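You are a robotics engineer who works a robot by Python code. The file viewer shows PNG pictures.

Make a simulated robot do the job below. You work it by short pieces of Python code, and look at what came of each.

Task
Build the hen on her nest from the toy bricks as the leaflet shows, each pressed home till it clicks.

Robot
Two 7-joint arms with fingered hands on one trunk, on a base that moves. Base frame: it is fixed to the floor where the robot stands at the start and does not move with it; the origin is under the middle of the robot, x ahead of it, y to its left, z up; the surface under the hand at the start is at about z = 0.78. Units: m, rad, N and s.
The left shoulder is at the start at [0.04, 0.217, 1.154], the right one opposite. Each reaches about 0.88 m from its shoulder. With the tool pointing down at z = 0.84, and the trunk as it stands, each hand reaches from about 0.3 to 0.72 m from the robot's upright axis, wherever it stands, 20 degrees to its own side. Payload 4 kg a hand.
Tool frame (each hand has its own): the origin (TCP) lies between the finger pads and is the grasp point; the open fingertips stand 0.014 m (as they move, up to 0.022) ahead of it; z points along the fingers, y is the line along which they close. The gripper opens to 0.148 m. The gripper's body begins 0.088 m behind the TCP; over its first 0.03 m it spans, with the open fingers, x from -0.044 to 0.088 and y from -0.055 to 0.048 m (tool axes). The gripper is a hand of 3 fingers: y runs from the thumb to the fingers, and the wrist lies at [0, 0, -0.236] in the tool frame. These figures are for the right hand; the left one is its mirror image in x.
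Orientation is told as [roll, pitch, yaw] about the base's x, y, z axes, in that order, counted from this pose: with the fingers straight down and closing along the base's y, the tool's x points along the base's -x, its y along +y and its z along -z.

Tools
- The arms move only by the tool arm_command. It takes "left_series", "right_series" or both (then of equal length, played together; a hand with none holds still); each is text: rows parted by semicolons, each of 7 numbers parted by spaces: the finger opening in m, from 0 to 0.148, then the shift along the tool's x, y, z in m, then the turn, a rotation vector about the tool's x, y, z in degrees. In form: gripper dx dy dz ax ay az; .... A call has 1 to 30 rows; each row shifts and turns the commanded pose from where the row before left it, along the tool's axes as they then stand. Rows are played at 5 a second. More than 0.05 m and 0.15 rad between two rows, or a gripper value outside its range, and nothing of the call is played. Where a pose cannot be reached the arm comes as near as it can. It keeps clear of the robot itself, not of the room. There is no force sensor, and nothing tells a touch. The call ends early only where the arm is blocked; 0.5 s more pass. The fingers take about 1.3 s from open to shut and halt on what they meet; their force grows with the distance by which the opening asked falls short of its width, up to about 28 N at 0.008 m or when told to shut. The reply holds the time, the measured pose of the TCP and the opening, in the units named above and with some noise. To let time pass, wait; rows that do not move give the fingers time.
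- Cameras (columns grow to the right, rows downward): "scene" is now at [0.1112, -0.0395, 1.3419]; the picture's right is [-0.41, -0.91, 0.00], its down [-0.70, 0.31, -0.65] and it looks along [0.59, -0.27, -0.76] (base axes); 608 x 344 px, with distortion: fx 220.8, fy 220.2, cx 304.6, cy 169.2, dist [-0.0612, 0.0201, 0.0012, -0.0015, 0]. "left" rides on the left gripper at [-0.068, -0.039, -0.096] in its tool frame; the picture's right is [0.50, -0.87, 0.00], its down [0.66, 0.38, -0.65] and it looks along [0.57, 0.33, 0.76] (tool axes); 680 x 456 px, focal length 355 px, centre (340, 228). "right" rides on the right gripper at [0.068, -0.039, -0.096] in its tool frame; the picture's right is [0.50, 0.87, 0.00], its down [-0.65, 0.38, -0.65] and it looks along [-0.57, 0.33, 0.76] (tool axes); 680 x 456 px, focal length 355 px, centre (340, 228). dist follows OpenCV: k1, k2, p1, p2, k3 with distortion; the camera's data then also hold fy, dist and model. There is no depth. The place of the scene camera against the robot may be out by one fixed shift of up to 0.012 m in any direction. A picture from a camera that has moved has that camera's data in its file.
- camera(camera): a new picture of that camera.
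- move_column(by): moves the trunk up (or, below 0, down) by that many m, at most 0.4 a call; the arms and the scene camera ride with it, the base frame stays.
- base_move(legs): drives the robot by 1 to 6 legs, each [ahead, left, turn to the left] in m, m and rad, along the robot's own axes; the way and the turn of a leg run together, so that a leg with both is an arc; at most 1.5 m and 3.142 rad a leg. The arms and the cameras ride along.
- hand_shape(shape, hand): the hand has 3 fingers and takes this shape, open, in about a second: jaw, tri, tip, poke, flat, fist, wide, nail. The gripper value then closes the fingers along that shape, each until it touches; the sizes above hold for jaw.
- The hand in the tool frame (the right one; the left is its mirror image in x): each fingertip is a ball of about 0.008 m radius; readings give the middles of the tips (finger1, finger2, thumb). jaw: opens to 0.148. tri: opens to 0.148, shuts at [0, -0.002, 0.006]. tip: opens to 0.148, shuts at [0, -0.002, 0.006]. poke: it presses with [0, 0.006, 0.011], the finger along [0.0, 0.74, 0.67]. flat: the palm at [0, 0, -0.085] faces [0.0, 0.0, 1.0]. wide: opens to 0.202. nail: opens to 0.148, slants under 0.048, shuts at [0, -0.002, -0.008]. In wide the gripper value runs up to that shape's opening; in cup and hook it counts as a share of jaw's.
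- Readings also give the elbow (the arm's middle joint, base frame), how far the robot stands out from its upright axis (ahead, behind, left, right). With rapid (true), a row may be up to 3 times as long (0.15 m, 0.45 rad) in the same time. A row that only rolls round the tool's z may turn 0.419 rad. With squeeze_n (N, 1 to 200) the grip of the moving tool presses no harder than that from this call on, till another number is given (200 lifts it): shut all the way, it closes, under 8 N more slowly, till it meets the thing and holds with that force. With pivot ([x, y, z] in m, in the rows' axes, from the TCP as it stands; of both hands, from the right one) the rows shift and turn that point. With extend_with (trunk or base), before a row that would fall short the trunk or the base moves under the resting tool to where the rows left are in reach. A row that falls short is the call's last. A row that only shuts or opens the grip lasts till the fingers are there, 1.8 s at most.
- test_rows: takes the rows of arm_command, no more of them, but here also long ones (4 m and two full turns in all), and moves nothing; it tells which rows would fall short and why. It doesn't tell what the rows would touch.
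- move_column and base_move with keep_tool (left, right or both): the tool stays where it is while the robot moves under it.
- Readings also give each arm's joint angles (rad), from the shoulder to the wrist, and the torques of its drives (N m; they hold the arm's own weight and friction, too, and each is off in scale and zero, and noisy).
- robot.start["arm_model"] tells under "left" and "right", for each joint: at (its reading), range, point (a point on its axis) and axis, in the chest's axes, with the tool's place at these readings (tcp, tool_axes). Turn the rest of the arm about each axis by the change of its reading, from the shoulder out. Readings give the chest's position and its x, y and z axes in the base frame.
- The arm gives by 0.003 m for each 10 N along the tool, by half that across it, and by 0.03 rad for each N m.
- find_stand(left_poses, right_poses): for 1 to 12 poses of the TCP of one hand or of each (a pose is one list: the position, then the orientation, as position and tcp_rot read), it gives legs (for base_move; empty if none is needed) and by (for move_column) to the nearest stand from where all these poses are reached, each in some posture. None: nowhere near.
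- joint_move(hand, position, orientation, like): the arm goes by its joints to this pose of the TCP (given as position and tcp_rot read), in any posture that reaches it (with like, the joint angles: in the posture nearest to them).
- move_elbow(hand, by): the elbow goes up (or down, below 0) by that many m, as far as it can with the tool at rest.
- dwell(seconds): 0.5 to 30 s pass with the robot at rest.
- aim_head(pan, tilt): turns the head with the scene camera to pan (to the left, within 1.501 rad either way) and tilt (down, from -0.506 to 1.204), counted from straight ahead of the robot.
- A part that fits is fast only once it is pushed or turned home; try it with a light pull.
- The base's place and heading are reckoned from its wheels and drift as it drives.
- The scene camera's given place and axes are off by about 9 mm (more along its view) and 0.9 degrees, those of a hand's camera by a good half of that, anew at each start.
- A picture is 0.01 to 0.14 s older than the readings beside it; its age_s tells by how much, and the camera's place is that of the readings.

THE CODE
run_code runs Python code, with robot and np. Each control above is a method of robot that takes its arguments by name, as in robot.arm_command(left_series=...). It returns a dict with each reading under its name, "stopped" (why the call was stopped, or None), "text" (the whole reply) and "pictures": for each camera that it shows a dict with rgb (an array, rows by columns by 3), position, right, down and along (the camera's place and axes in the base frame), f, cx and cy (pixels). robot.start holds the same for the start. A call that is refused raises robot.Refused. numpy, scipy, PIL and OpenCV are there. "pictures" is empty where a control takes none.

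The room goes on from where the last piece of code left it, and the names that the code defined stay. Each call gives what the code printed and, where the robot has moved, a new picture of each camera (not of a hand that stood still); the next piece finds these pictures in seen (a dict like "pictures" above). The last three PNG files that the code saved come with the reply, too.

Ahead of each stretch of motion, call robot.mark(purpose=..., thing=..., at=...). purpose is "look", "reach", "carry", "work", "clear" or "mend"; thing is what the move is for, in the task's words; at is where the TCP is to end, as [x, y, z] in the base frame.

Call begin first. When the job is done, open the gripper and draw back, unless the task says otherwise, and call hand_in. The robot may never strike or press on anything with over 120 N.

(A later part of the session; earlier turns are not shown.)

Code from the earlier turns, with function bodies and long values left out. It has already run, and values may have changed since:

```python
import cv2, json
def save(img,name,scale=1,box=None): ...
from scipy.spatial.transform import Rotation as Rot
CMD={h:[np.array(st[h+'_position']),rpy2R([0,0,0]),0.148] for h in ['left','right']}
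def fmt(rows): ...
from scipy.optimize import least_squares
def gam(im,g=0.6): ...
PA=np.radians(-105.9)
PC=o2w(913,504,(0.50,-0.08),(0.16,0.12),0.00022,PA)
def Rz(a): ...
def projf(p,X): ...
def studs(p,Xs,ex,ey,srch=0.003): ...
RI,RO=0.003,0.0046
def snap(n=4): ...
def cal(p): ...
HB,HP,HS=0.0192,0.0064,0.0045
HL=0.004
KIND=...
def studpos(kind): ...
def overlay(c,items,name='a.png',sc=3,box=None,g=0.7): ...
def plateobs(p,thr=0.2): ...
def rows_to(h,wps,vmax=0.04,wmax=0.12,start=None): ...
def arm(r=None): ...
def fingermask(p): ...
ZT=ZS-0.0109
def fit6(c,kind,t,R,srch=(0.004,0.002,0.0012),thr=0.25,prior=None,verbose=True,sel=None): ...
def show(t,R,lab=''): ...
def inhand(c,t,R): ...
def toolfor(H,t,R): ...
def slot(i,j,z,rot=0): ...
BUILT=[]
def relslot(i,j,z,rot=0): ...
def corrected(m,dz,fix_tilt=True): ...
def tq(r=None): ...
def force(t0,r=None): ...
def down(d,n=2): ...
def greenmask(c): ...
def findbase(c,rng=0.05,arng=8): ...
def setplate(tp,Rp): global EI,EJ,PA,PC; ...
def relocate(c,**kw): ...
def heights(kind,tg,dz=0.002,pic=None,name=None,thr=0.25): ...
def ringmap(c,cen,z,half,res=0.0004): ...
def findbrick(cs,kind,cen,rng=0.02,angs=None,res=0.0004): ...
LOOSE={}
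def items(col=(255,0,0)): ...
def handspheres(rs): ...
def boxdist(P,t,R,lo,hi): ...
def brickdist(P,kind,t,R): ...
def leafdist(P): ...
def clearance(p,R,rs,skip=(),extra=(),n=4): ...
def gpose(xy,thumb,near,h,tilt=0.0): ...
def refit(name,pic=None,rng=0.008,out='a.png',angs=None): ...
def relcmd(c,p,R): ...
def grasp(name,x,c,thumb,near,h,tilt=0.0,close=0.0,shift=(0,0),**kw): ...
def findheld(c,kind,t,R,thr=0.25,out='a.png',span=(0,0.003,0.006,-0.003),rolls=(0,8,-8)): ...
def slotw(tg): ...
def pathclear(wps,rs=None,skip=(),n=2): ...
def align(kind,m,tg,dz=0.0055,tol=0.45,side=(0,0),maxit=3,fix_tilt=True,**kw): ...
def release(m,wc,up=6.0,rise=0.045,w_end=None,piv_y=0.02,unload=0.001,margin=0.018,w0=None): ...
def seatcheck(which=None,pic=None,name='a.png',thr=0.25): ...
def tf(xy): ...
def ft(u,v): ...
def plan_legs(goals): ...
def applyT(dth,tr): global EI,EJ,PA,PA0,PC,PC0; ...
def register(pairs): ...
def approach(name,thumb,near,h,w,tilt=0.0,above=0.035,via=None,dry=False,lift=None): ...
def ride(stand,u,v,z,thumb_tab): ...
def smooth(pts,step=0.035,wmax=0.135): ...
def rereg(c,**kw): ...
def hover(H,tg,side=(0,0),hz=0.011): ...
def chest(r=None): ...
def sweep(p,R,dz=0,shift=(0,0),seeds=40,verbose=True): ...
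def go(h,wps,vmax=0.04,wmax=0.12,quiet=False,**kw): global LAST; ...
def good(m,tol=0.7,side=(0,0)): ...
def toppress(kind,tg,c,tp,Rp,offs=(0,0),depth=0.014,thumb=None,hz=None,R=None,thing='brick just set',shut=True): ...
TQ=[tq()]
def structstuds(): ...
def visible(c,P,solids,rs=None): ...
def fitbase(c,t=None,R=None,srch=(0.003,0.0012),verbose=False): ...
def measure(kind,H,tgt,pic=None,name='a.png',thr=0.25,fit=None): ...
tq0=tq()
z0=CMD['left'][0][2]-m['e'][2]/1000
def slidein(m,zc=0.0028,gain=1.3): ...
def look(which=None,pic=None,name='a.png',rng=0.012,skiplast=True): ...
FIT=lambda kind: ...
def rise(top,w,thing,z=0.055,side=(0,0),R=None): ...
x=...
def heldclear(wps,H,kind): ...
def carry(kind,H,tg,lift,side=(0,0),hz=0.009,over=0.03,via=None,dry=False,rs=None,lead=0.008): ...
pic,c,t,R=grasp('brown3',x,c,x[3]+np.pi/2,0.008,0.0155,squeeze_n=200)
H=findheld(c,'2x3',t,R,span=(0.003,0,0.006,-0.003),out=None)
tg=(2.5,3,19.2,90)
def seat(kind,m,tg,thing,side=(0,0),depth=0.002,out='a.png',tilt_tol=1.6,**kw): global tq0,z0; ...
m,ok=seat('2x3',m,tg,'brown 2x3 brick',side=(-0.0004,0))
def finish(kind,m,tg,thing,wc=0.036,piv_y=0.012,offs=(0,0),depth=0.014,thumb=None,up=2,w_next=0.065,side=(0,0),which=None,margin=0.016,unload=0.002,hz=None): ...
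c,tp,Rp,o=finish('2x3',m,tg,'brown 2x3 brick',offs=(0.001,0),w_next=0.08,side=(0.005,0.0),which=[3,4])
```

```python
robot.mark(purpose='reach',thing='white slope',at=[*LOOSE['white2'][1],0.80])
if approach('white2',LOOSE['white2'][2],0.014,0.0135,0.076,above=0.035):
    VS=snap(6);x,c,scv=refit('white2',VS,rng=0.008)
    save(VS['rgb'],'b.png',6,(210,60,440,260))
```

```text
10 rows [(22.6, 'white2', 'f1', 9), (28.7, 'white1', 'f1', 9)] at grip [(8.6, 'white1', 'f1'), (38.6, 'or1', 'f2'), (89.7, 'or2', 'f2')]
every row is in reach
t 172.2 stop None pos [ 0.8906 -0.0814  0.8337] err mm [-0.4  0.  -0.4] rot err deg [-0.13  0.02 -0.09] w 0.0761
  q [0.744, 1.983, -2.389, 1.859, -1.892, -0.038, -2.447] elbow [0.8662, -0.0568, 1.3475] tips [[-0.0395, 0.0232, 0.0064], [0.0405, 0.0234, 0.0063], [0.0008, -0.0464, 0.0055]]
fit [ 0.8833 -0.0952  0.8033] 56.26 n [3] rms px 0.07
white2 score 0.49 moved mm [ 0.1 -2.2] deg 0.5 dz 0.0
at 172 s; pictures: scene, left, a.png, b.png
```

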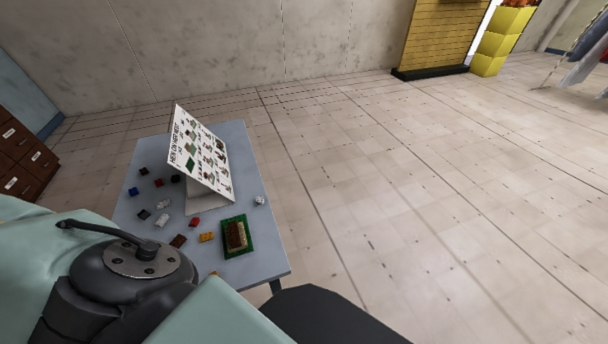

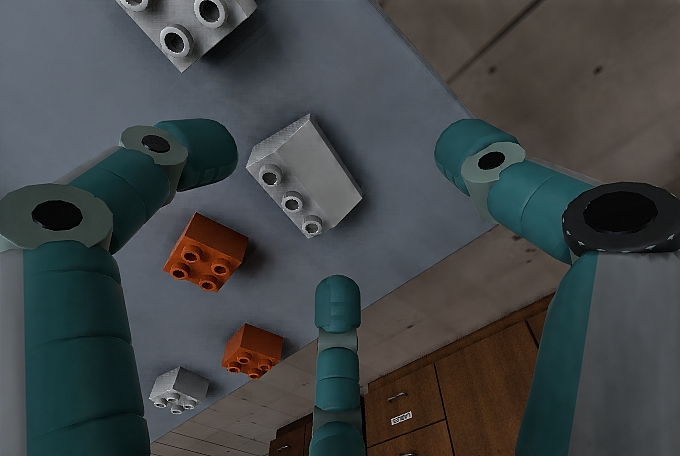

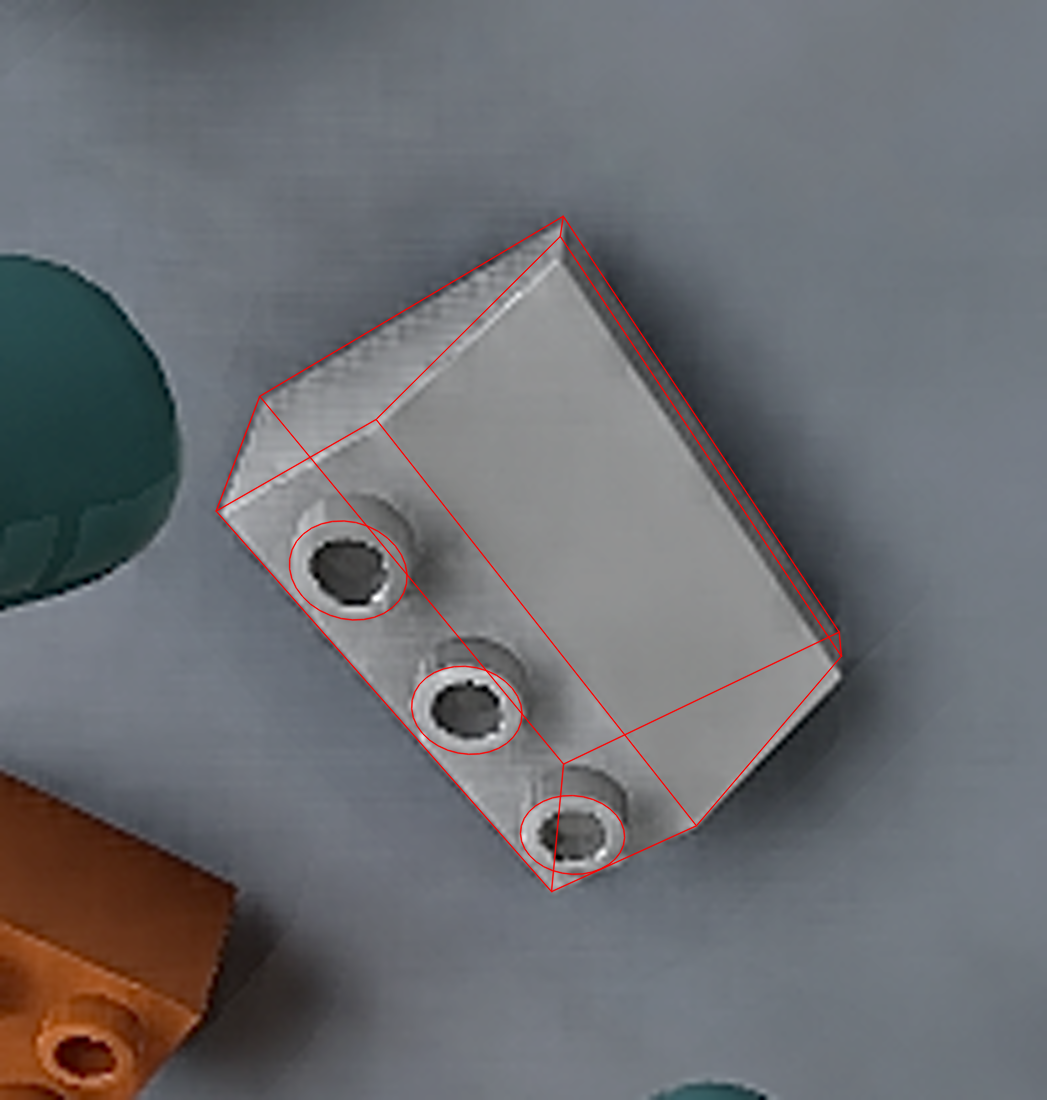

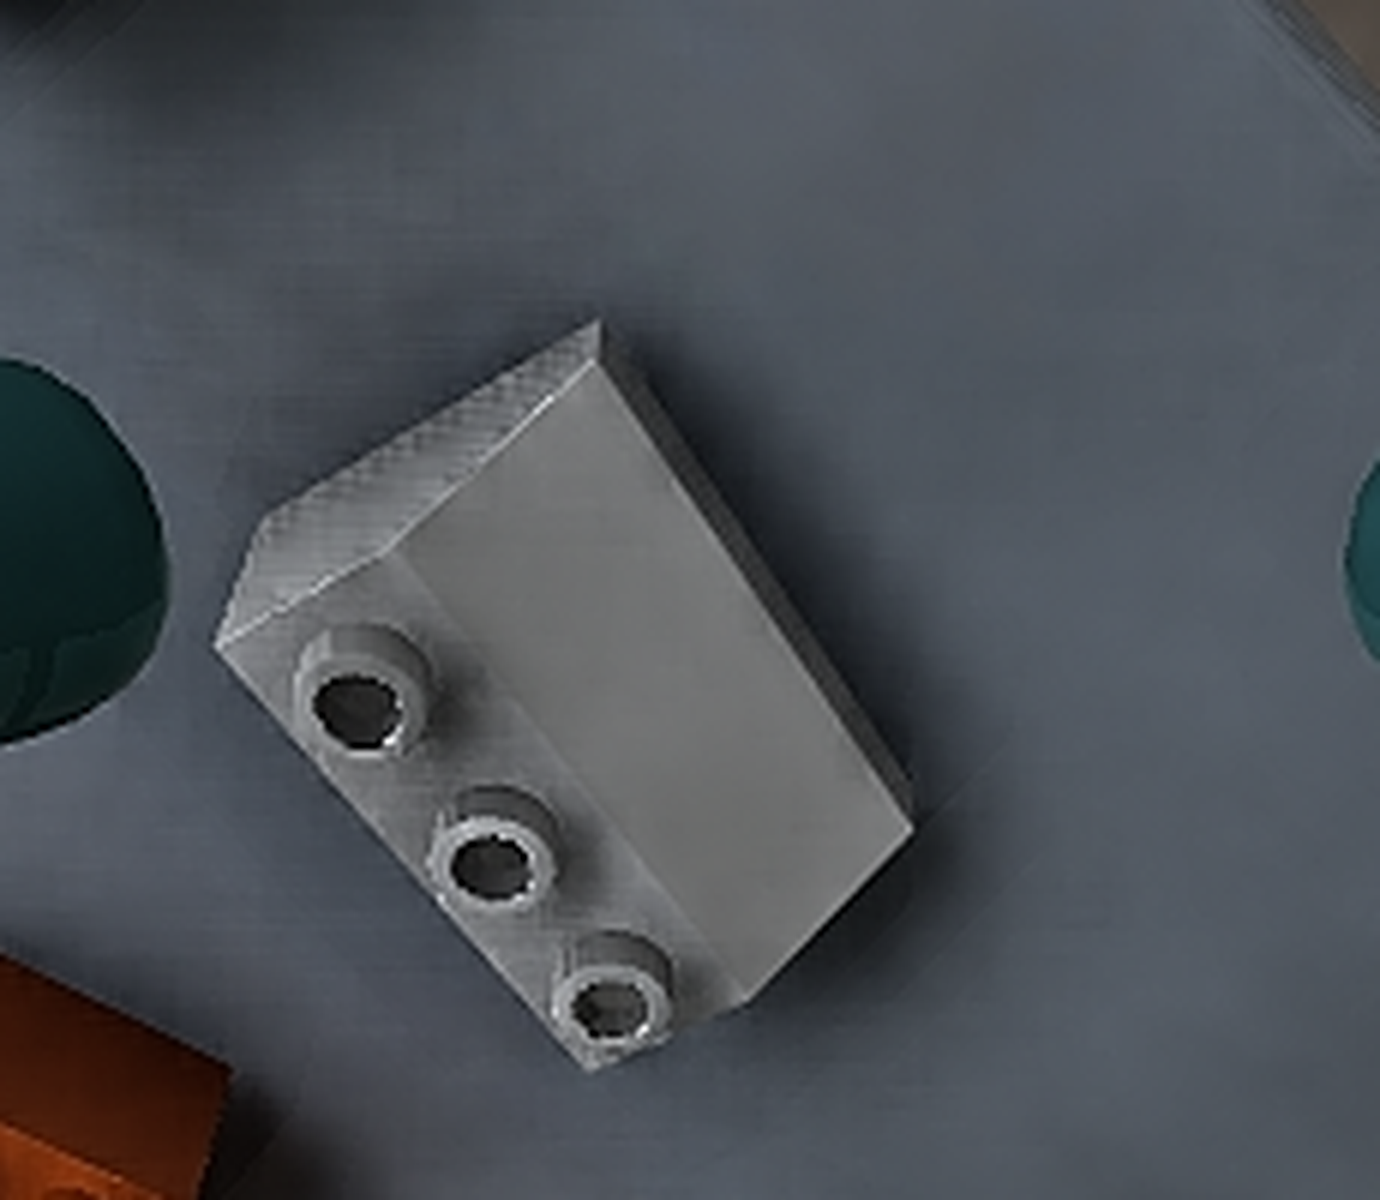

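```python
def edges(kind):
    a,b,h,sl=KIND[kind];x,y=a*0.008-1.5e-4,b*0.008-1.5e-4
    prof=[(-x,0),(x,0),(x,HL),(0,h),(-x,h)] if sl=='slope' else [(-x,0),(x,0),(x,h),(-x,h)]
    n=len(prof);N=[]
    for k in range(n):
        dx,dz=np.subtract(prof[(k+1)%n],prof[k]);v=np.array([dz,0,-dx]);N.append(v/np.linalg.norm(v))
    E=[]
    for k in range(n):
        p,q=prof[k],prof[(k+1)%n]
        E.append((np.array([p[0],-y,p[1]]),np.array([p[0],y,p[1]]),N[k-1],N[k]))
        for s in(-1,1):E.append((np.array([p[0],s*y,p[1]]),np.array([q[0],s*y,q[1]]),N[k],np.array([0,s,0.])))
    return E
def edgeobs(c,kind,t,R,rng=3.0,solids=()):
    if 'LF' not in c:
        c['LF']=cv2.GaussianBlur(np.log(c['rgb'].astype(np.float32)+8),(0,0),0.7);c['FM']=cv2.dilate(fingermask(c),np.ones((9,9),np.uint8))
    cam=R.T@(c['position']-t);out=[];sp=studpos(kind)
    for k,(p,q,n1,n2) in enumerate(edges(kind)):
        v=cam-(p+q)/2;v/=np.linalg.norm(v);f1,f2=n1@v,n2@v
        if max(f1,f2)<0.05 or min(abs(f1),abs(f2))<0.06: continue
        L=np.linalg.norm(q-p);n=int(L/0.0015)
        for s in (np.arange(n)+.5)/n:
            if min(s,1-s)*L<0.0015: continue
            X=p+(q-p)*s;w=cam-X;w/=np.linalg.norm(w);Y=X+w*np.arange(0,0.03,0.0007)[:,None]
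            if ((np.hypot(Y[:,None,0]-sp[:,0],Y[:,None,1]-sp[:,1])<RO+0.0012)&(Y[:,None,2]>sp[:,2]-HS)&(Y[:,None,2]<sp[:,2]+0.001)).any():continue
            Xw=R@X+t
            if solids and any((brickdist((Xw+(R@w)*np.arange(0.002,0.08,0.002)[:,None]),k2,t2,R2)<0.0005).any() for k2,t2,R2 in solids):continue
            uv=projf(c,np.array([Xw,R@(X+(q-p)/L*1e-3)+t]));tg_=uv[1]-uv[0];tg_/=np.linalg.norm(tg_);nn=np.array([-tg_[1],tg_[0]]);u=uv[0]
            if not(6<u[0]<673 and 6<u[1]<449) or c['FM'][int(u[1]),int(u[0])]:continue
            ss=np.arange(-rng-.5,rng+.51,0.25);M=(u+ss[None,:,None]*nn+np.array([-1.5,-.75,0,.75,1.5])[:,None,None]*tg_).astype(np.float32)
            pr=cv2.remap(c['LF'],M[...,0],M[...,1],cv2.INTER_LINEAR).mean(0);g=np.linalg.norm(pr[4:]-pr[:-4],axis=1);s2=ss[2:-2]
            j=np.argmax(g*np.exp(-s2**2/(2*(rng*1.2)**2)))
            if not(0<j<len(g)-1) or g[j]<0.07 or g[j]<max(g[j-1],g[j+1]):continue
            dd=s2[j]+0.25*0.5*(g[j-1]-g[j+1])/(g[j-1]-2*g[j]+g[j+1]-1e-9)
            out.append((X,u+dd*nn,nn,k,min(f1,f2)<0))
    return out
def fitE(c,kind,t,R,srch=(0.003,0.002,0.0012,0.0012),thr=0.25,verbose=True,wE=0.25,solids=None,dbg=False):
    S=studpos(kind);cen=S.mean(0)
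    if solids is None: solids=[(k,*slotw(t_)) for k,t_ in BUILT if np.linalg.norm(slotw(t_)[0]-t)>0.008 and np.linalg.norm(slotw(t_)[0]-t)<0.09]
    for it,sr in enumerate(list(srch)+[0.0012]):
        o=studs(c,S@R.T+t,R[:,0],R[:,1],sr);m=o[:,2]>thr
        eo=edgeobs(c,kind,t,R,rng=max(2.0,sr*2200),solids=solids) if (it or m.sum()<2) else []
        if m.sum()<1 and len(eo)<20: print('few features');return t,R,None
        c0=R@cen+t
        if eo:EX=np.array([e[0] for e in eo]);EU=np.array([e[1] for e in eo]);EN=np.array([e[2] for e in eo])
        def T(y):
            Rn=Rot.from_rotvec(y[3:]).as_matrix()@R;return c0+y[:3]-Rn@cen,Rn
        def f(y):
            tn,Rn=T(y);re=((projf(c,EX@Rn.T+tn)-EU)*EN).sum(1) if eo else np.zeros(0)
            re=wE*np.sign(re)*np.sqrt(np.log1p((re/0.7)**2))*0.7
            return np.r_[(projf(c,S[m]@Rn.T+tn)-o[m,:2]).ravel(),re,y[:3]/(0.05 if eo else 0.01),y[3:]/(2 if eo else 0.1)]
        s=least_squares(f,np.zeros(6),x_scale=[.001]*3+[.03]*3,loss='cauchy',f_scale=0.5);t,R=T(s.x)
    e=np.hypot(*s.fun[:2*m.sum()].reshape(-1,2).T) if m.sum() else np.zeros(1)
    re=((projf(c,EX@R.T+t)-EU)*EN).sum(1);c['eq']=(int((abs(re)<0.7).sum()),len(re))
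    if verbose: print(kind,'studs',m.sum(),e.round(2),'edge pts',len(re),'med',np.median(abs(re)).round(2))
    if dbg:
        ks=np.array([q[3] for q in eo]);print({int(k):(int((ks==k).sum()),round(float(np.median(re[ks==k])),2)) for k in np.unique(ks)})
    return t,R,(m,e)
FIT=lambda kind:fitE if KIND[kind][3]=='slope' else fit6
for hl in(0.0068,0.0072,0.0076,0.008,0.0085):
    HL=hl;t,R,q=fitE(c,'s2x3',np.r_[x[:2],ZT],Rz(x[3]),dbg=True);print(hl,(t-np.r_[x[:2],ZT])*1000,Rot.from_matrix(Rz(x[3]).T@R).as_rotvec(degrees=True))
```

```text
s2x3 studs 3 [0.02 0.17 0.17] edge pts 133 med 0.07
{2: (19, 0.03), 3: (28, 0.02), 4: (1, -0.35), 5: (1, 0.4), 6: (29, -0.01), 7: (11, 0.11), 8: (8, 0.36), 9: (4, -0.33), 10: (3, 0.07), 11: (5, 1.06), 12: (15, 0.07), 14: (9, 0.02)}
0.0068 [ 0.4399 -0.8269 -0.9651] [-0.6745 -0.1969  0.231 ]
s2x3 studs 3 [0.03 0.16 0.25] edge pts 133 med 0.13
{2: (19, -0.05), 3: (28, 0.09), 4: (1, -0.37), 5: (1, 0.33), 6: (26, -0.19), 7: (11, -0.05), 8: (9, 0.9), 9: (4, -0.3), 10: (3, 0.11), 11: (6, 1.05), 12: (15, 0.1), 14: (10, -0.01)}
0.0072 [ 0.4103 -0.7609 -0.9295] [-0.519  -0.1894  0.1537]
s2x3 studs 3 [0.06 0.17 0.38] edge pts 144 med 0.18
{2: (19, -0.13), 3: (28, 0.13), 4: (2, -0.29), 5: (3, 0.27), 6: (29, -0.37), 7: (11, -0.19), 8: (11, 0.72), 9: (6, -0.2), 10: (3, 0.15), 11: (7, 1.12), 12: (15, 0.13), 14: (10, -0.04)}
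0.0076 [ 0.3763 -0.6931 -0.8746] [-0.3715 -0.1251  0.0288]
s2x3 studs 3 [0.08 0.14 0.36] edge pts 133 med 0.2
{2: (17, -0.16), 3: (27, 0.14), 4: (2, -0.32), 5: (3, 0.34), 6: (29, -0.6), 7: (10, -0.37), 8: (6, -0.02), 9: (6, -0.16), 10: (3, 0.15), 11: (6, 1.06), 12: (14, 0.13), 14: (10, -0.08)}
0.008 [ 0.3578 -0.6647 -0.8374] [-0.3958 -0.0843  0.0527]
s2x3 studs 3 [0.08 0.15 0.36] edge pts 136 med 0.19
{2: (19, -0.13), 3: (28, 0.11), 4: (1, -0.39), 5: (3, 0.35), 6: (27, -0.94), 7: (8, -0.48), 8: (8, -0.17), 9: (6, -0.18), 10: (3, 0.13), 11: (8, 1.08), 12: (15, 0.12), 14: (10, -0.06)}
0.0085 [ 0.37   -0.7004 -0.8762] [-0.4007 -0.0754  0.04  ]
at 172 s; pictures: none, as the robot has not moved
```

```python
HL=0.0068
_bd=brickdist
def brickdist(P,kind,t,R):
    a,b,h,sl=KIND[kind]
    if sl!='slope': return _bd(P,kind,t,R)
    q=(P-t)@R;D=boxdist(P,t,R,np.array([-a*.008,-b*.008,0]),np.array([a*.008,b*.008,h]));D=np.maximum(D,q[:,0]*0.6126+(q[:,2]-h)*0.7904)
    for s in studpos(kind):
        dd=np.c_[np.hypot(q[:,0]-s[0],q[:,1]-s[1])-RO,np.maximum(h-q[:,2],q[:,2]-s[2])];D=np.minimum(D,np.linalg.norm(np.maximum(dd,0),axis=1)+np.minimum(dd.max(1),0))
    return D
def slopex(c,kind,x):
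    t,R,q=fitE(c,kind,np.r_[x[:2],ZT],Rz(x[3]));st=t+R@studpos(kind).mean(0);a=np.arctan2(R[1,0],R[0,0])
    y=np.r_[st-Rz(a)@(studpos(kind).mean(0)*[1,1,0]),a];print('slope',y[:3],np.degrees(a).round(1),'tilt',np.degrees(R[:2,2]).round(1));return y
import io,contextlib
def findheld(c,kind,t,R,thr=0.25,out='a.png',span=(0,0.003,0.006,-0.003),rolls=(0,8,-8)):
    best=None;cen=studpos(kind).mean(0)
    for dy in span:
        for roll in rolls:
            Rn=Rot.from_rotvec(np.radians(roll)*c['Rt'][:,0]).as_matrix()@R;tn=t+R@cen-Rn@cen+c['Rt'][:,1]*dy;c['eq']=(0,1)
            with contextlib.redirect_stdout(io.StringIO()): tn,Rn,q=FIT(kind)(c,kind,tn,Rn,thr=thr,verbose=False)
            if q is None: continue
            scv=(q[1]<0.45).sum()-np.median(q[1])+c['eq'][0]/20
            if best is None or scv>best[0]:best=(scv,tn,Rn,q,c['eq'])
    _,t,R,q,eq=best;H=inhand(c,t,R)
    print('held: n',q[0].sum(),'max px',q[1].max().round(2),'edges',eq,'in hand',(H[0]*1000).round(1),'tilt',np.degrees(np.arcsin(H[1][:2,2])).round(1))
    if out: overlay(c,[(kind,t,R,(255,0,0))],out)
    return H
x=slopex(c,'s2x3',x)
pic,c,t,R=grasp('white2',x,c,x[3],0.014,0.0135,close=0.038,squeeze_n=8)
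H=findheld(c,'s2x3',t,R,span=(0,-0.003,-0.006,-0.009))
```

```text
s2x3 studs 3 [0.02 0.17 0.17] edge pts 133 med 0.07
slope [ 0.8834 -0.0959  0.8023] 56.5 tilt [-0.7  0.2]
t 178.4 stop None pos [ 0.8913 -0.0858  0.7984] err mm [-0.8  0.5 -0.6] rot err deg [-0.01 -0.18 -0.01] w 0.0447
  q [0.934, 1.918, -2.562, 1.766, -1.866, -0.033, -2.449] elbow [0.8667, -0.0632, 1.3134] tips [[-0.0294, 0.0134, 0.0055], [0.0299, 0.0126, 0.0045], [-0.0001, -0.0221, 0.0028]]
held: n 3 max px 0.2 edges (95, 102) in hand [ 1.8  6.6 19.1] tilt [-0.8  2.8]
at 180 s; pictures: scene, left, a.png
```

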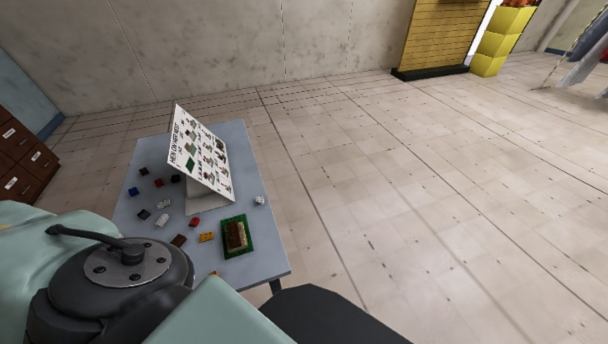

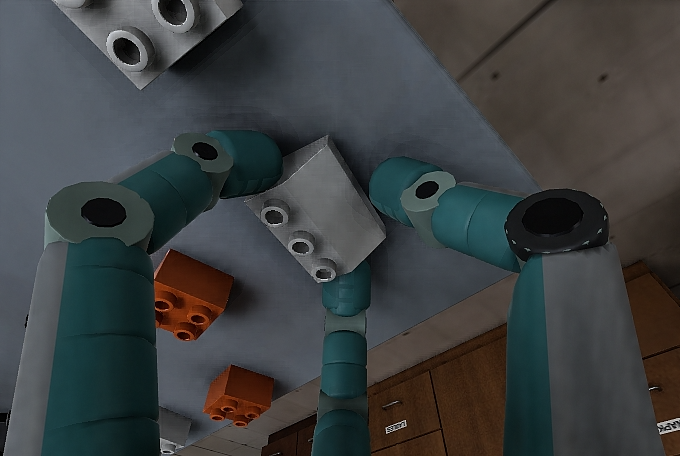

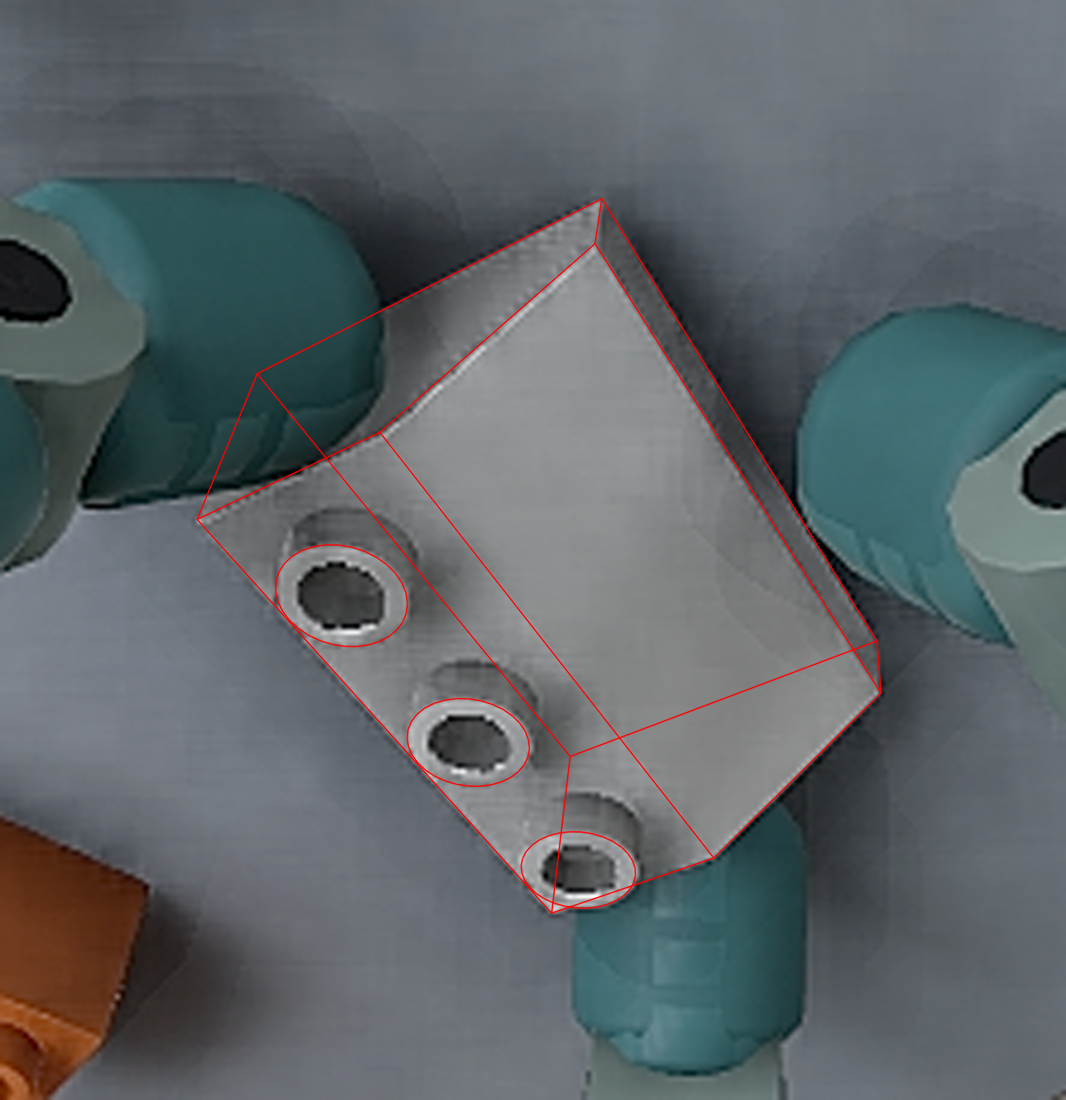

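```python
tg=(3.5,1,19.2,-90);LOOSE.pop('white2')
robot.mark(purpose='carry',thing='white slope',at=toolfor(H,*slotw(tg))[0].tolist())
if carry('s2x3',H,tg,0.05,side=(0,-0.005),over=0.036,rs=[0.032,0.032,0.022],lead=0.0):
    V=snap();c=cal(V);H=findheld(c,'s2x3',c['pt']+c['Rt']@H[0],c['Rt']@H[1],span=(0,),rolls=(0,5,-5),out='b.png');m=measure('s2x3',H,tg,V,fit=fitE)
```

```text
17 rows [(3.8, "('2x3', (5.5, 3, 19.2, 90))", 'f1', 15), (3.9, "('2x3', (2.5, 3, 19.2, 90))", 'f2', 15)] held (np.float64(5.3), '(5.5, 3, 19.2, 90)', 14) end [(-4.2, "('2x3', (2.5, 3, 19.2, 90))", 'f2'), (-3.9, "('2x3', (5.5, 3, 19.2, 90))", 'f1'), (-0.0, "('2x4', (2, 3, 0, 180))", 'f2')]
every row is in reach
t 184.9 stop None pos [ 0.477  -0.0673  0.8343] err mm [1.7 0.4 1.3] rot err deg [0.16 0.06 0.04] w 0.0447
  q [1.286, 1.391, -1.95, 2.009, -2.292, 1.243, -0.206] elbow [0.689, -0.128, 1.228] tips [[-0.0294, 0.0134, 0.0055], [0.0299, 0.0126, 0.0045], [-0.0001, -0.0221, 0.0028]]
held: n 3 max px 0.28 edges (109, 109) in hand [ 1.6  6.4 19.1] tilt [-0.5  3. ]
OFF mm [ 0.44 -5.6   9.72] deg [-0.12 -0.12 -0.05] | n (3, 0.28) in hand [ 1.6  6.4 19.1] | base [-1.8  1.1] -0.5 [ 0.07 -0.03 -0.02]
at 187 s; pictures: scene, left, b.png, a.png
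```

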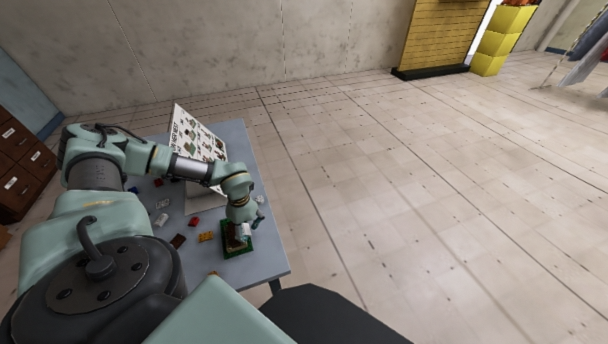

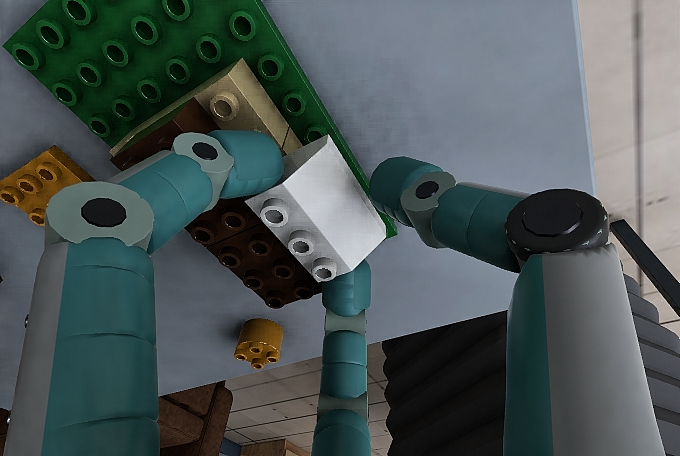

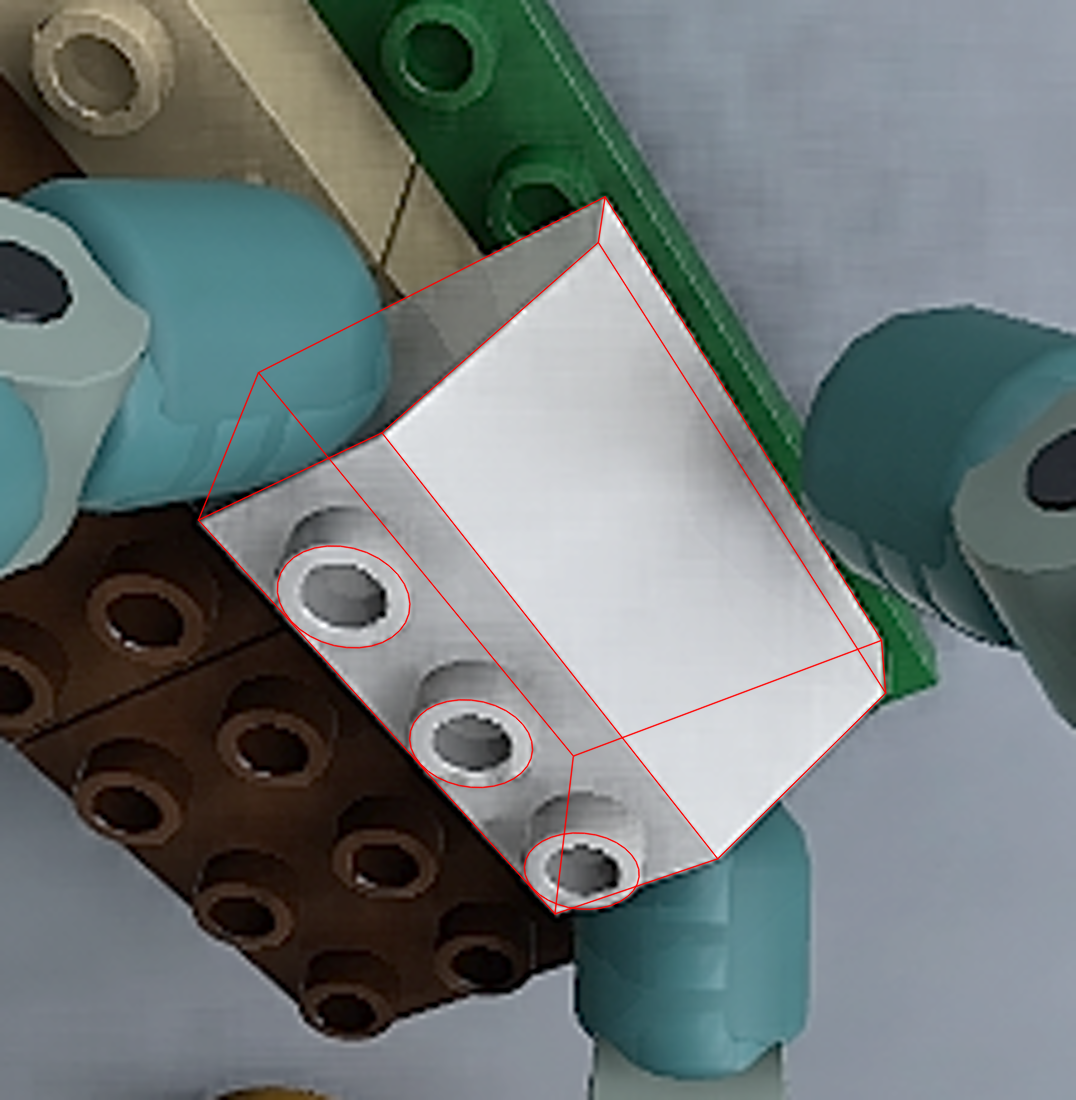

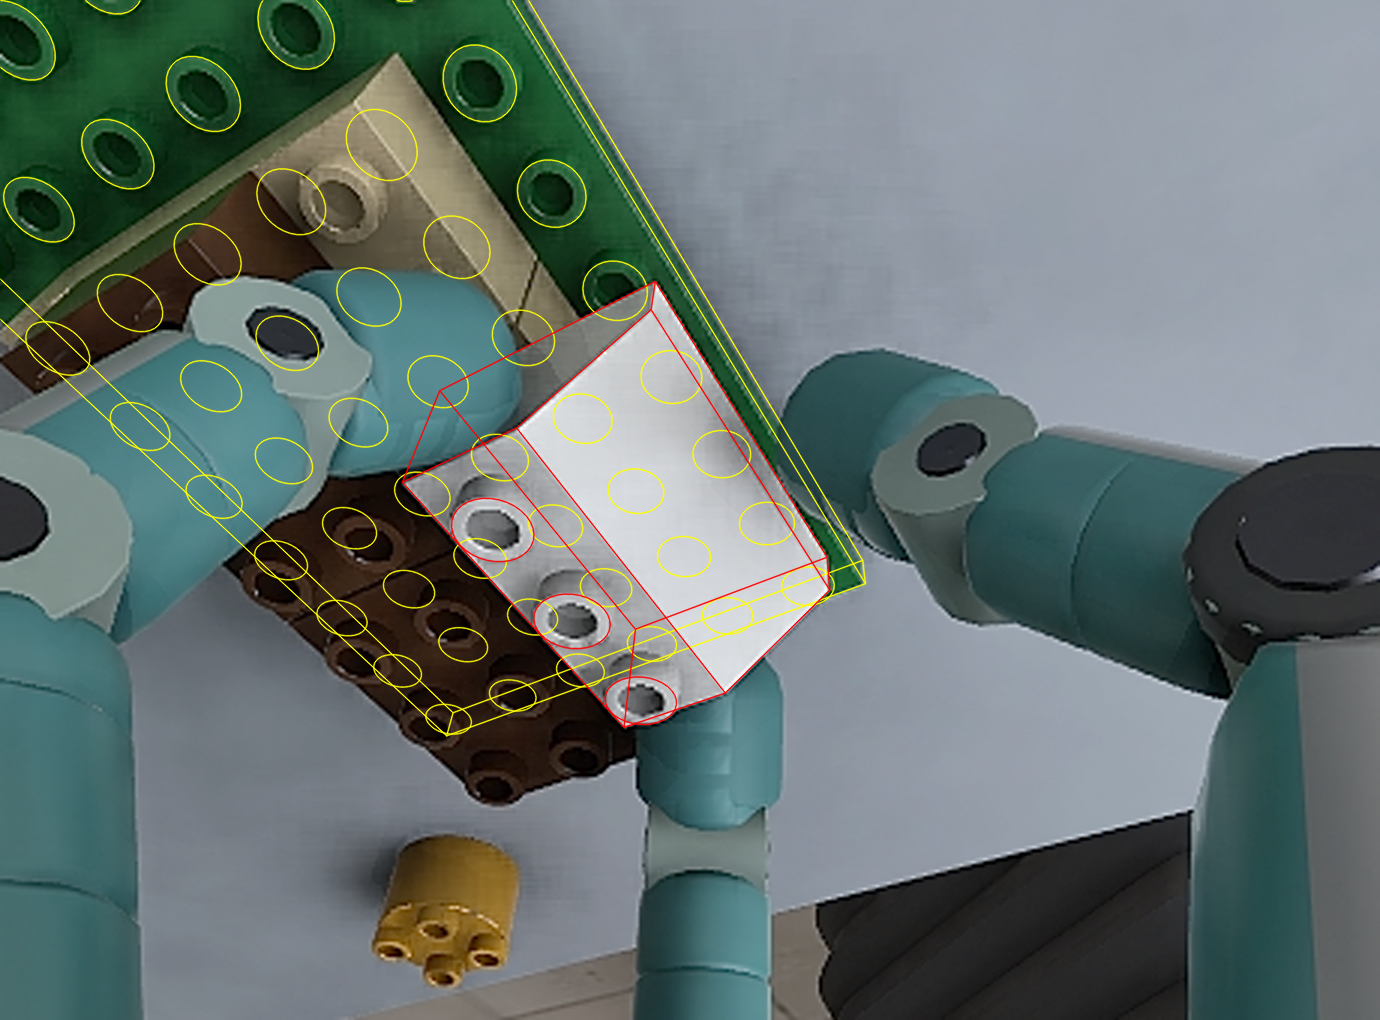

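```python
m,ok=seat('s2x3',m,tg,'white slope',side=(0,-0.0006),depth=0.0,fit=fitE);print(ok)
```

```text
OFF mm [-0.03 -0.6   5.55] deg [-0.2  -0.08 -0.03] | n (3, 0.27) in hand [ 1.6  6.4 19.2] | base [-2.5  0.6] 0.9 [ 0.1  -0.06  0.05]
  F [ 1.8 -0.2  1.6]
OFF mm [0.06 0.04 3.33] deg [-0.07  0.52  0.16] | n (3, 0.33) in hand [ 1.4  6.  18.7] | base [-1.1 -0.6] -0.7 [ 0.13 -0.02 -0.03]
t 195.8 stop None pos [ 0.482  -0.0683  0.825 ] err mm [1.1 0.7 1.7] rot err deg [ 0.05  0.1  -0.  ] w 0.0451
  F [ 1.5  0.2 -2.8] [ 5.21  3.46  3.79  1.38 -0.18 -0.07 -0.1 ] [[-0.0287, 0.0121, 0.0048], [0.0294, 0.0118, 0.0054], [-0.0001, -0.0221, 0.0028]]
OFF mm [-0.81  0.72  1.92] deg [3.36 0.3  0.13] | n (3, 0.28) in hand [ 1.4  6.4 18.4] | base [-0.   1.2] 0.1 [ 0.01 -0.    0.32]
True
at 197 s; pictures: scene, left, a.png
```

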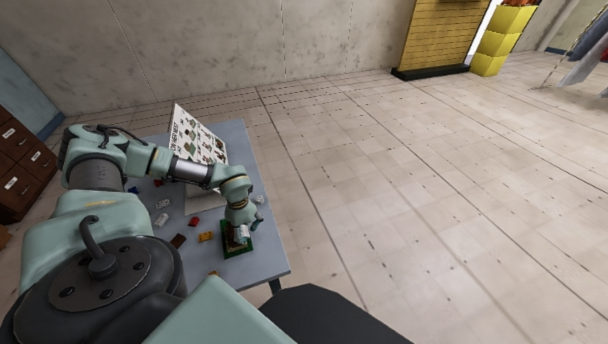

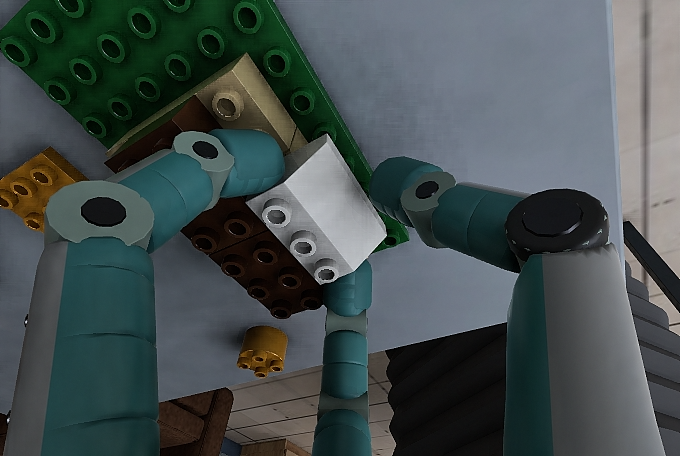

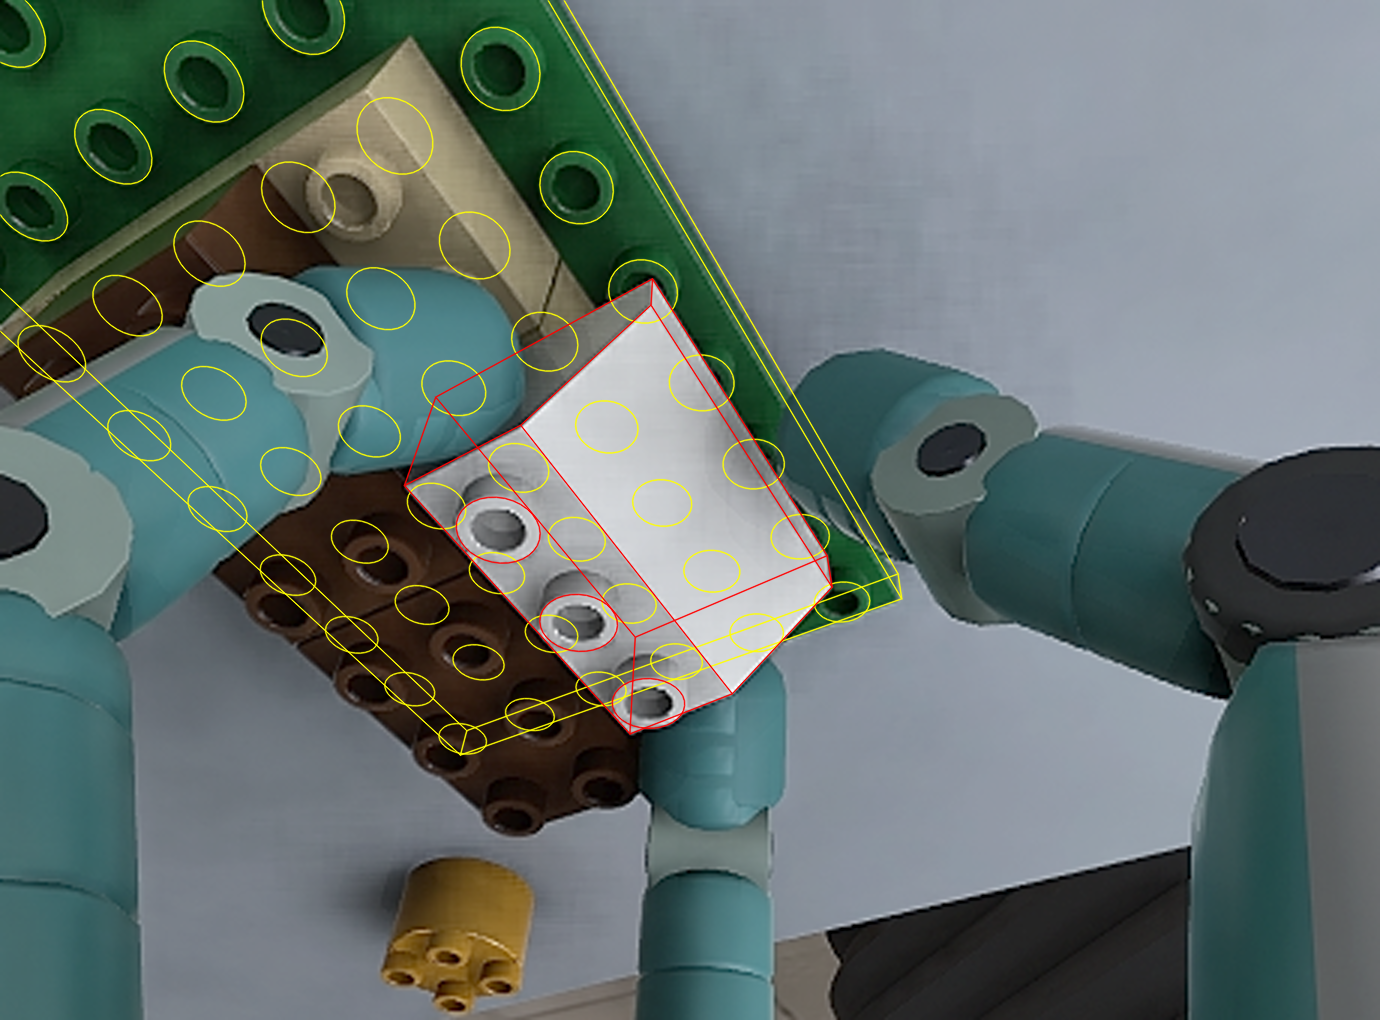

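```python
def release2(m,wc,back=0.007,rise=0.034,unload=0.001,margin=0.014,w_end=None):
    """let go of a two-finger pinch: the fingers spring back and open outward, so the hand gives way toward the thumb"""
    c=m['c'];p=CMD['left'][0].copy();p[2]=c['pt'][2]+unload;R=CMD['left'][1];bk=-R[:,1]*[1,1,0];w0=CMD['left'][2];wo=wc+margin
    wps=[(p+bk*back*0.35,R,w0+(wc-w0)*0.6,1),(p+bk*back*0.6,R,wc+0.002,1),(p+bk*back*0.9+[0,0,0.0005],R,wo,1),(p+bk*back+[0,0,0.003],R,wo,1),(p+bk*back+[0,0,0.014],R,wo,1),(p+bk*back+[0,0,0.028],R,wo,1),(p+bk*back*0.5+[0,0,rise],R,w_end or wo,1)]
    r=go('left',wps,squeeze_n=1);arm();return r
BUILT.append(('s2x3',tg))
robot.mark(purpose='clear',thing='white slope',at=(m['c']['pt']+[0,0,0.034]).tolist())
release2(m,0.054,w_end=0.06)
c,tp,Rp,o=look()
```

```text
t 199.5 stop None pos [ 0.4788 -0.0672  0.8589] err mm [ 1.3  0.8 -1.4] rot err deg [-0.02  0.06 -0.06] w 0.06
  q [1.326, 1.431, -1.913, 2.063, -2.29, 1.333, -0.253] elbow [0.7008, -0.1241, 1.2344] tips [[-0.0345, 0.0184, 0.0057], [0.0337, 0.0198, 0.006], [-0.0007, -0.0375, 0.0056]]
structure n 24 plate frame mm [0.63 5.22 1.12] rpy [0.04 0.01 0.71]
  s2x3 (3.5, 1, 19.2, -90) n 3 px 0.29 off [-0.59  0.62  1.98] deg [4.24 0.24 0.08]
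at 199 s; pictures: scene, left, a.png
```

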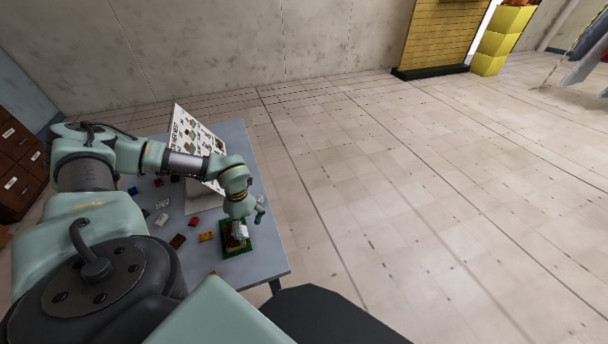

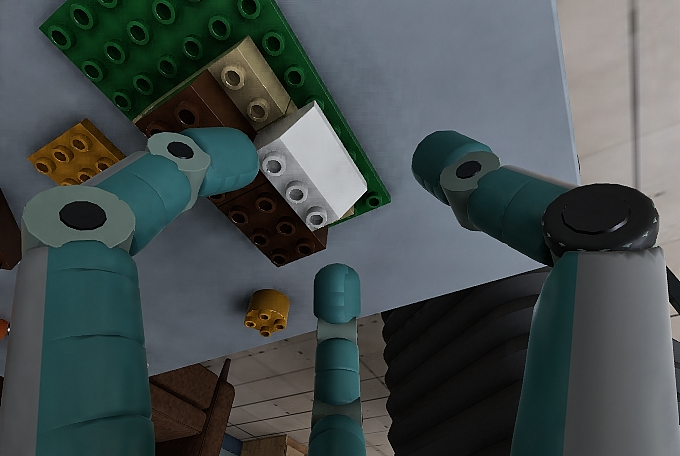

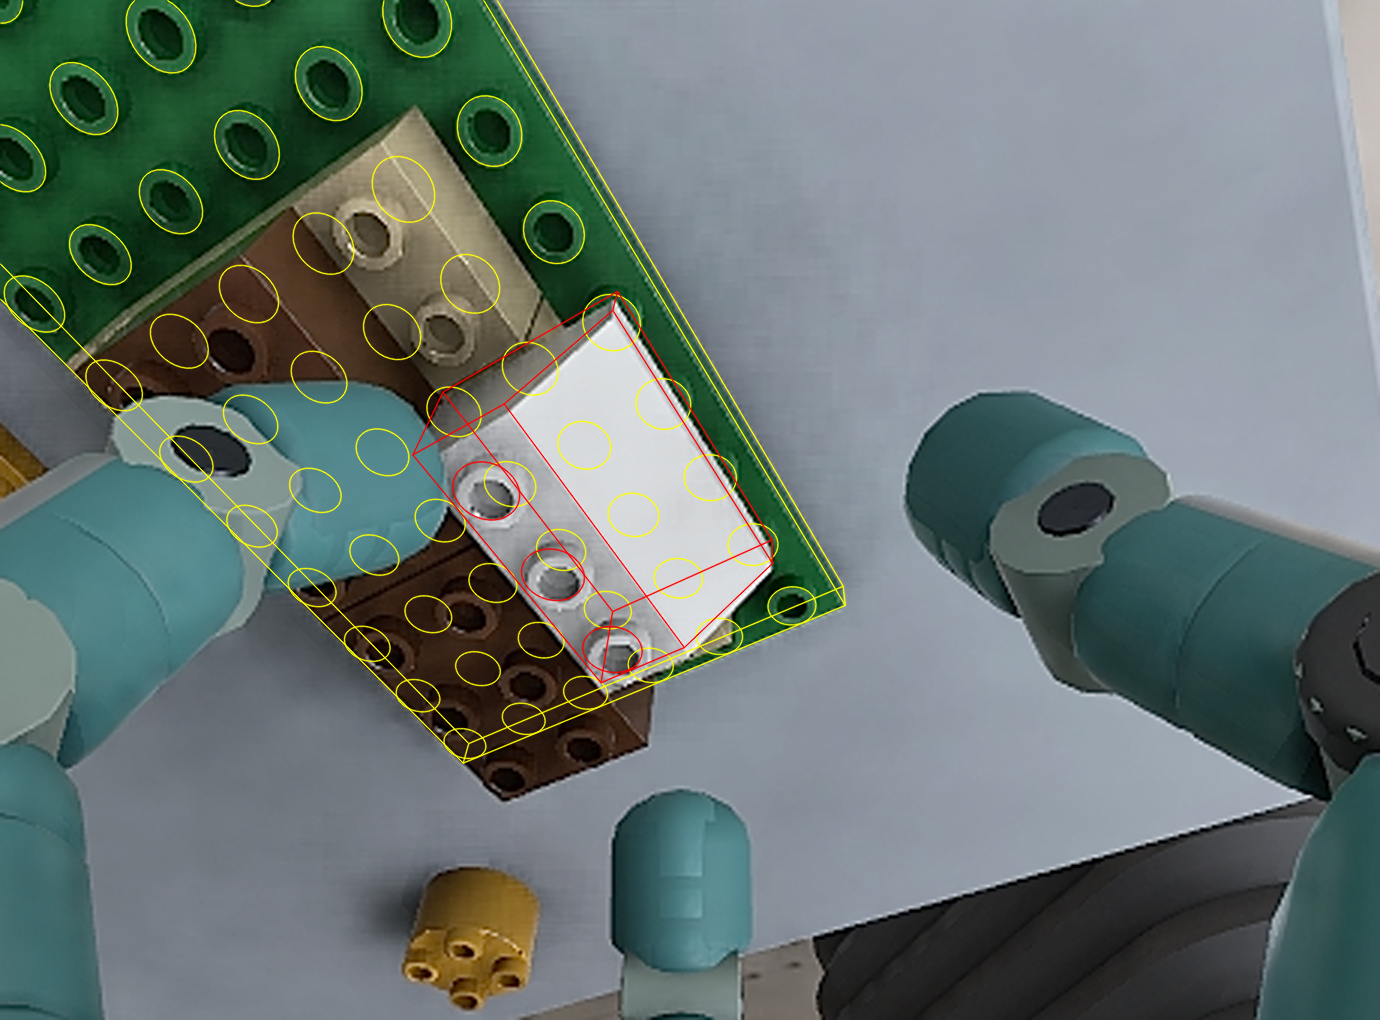

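```python
TQ[0]=tq();top,Rv=toppress('s2x3',tg,c,tp,Rp,(0,0.008),0.010,thumb=PA-np.pi/2,thing='white slope')
rise(top,0.076,'white slope',side=(0.0,-0.012),z=0.05)
c,tp,Rp,o=look();save(gam(c['rgb'],0.8),'b.png',5,(190,40,450,280))
```

```text
t 202.7 stop None pos [ 0.4972 -0.0728  0.8429] err mm [-2.   2.2  9.1] rot err deg [-0.32  0.75  0.07] w 0.0003
  F [  1.9   1.3 -24.6] [[-0.0051, 0.0034, 0.0055], [0.0048, 0.0037, 0.0062], [0.0002, -0.0044, 0.0043]]
  q [1.321, 1.522, -1.854, 2.101, -2.246, 1.325, -0.316] elbow [0.7348, -0.1228, 1.2457] tips [[-0.0378, 0.0226, 0.006], [0.0388, 0.022, 0.0061], [-0.0001, -0.0449, 0.0059]]
structure n 29 plate frame mm [-0.43 -1.45 -0.51] rpy [0.03 0.05 0.01]
  s2x3 (3.5, 1, 19.2, -90) n 3 px 0.23 off [-0.58  0.93 -0.69] deg [10.55  0.44  0.12]
at 204 s; pictures: scene, left, a.png, b.png
```

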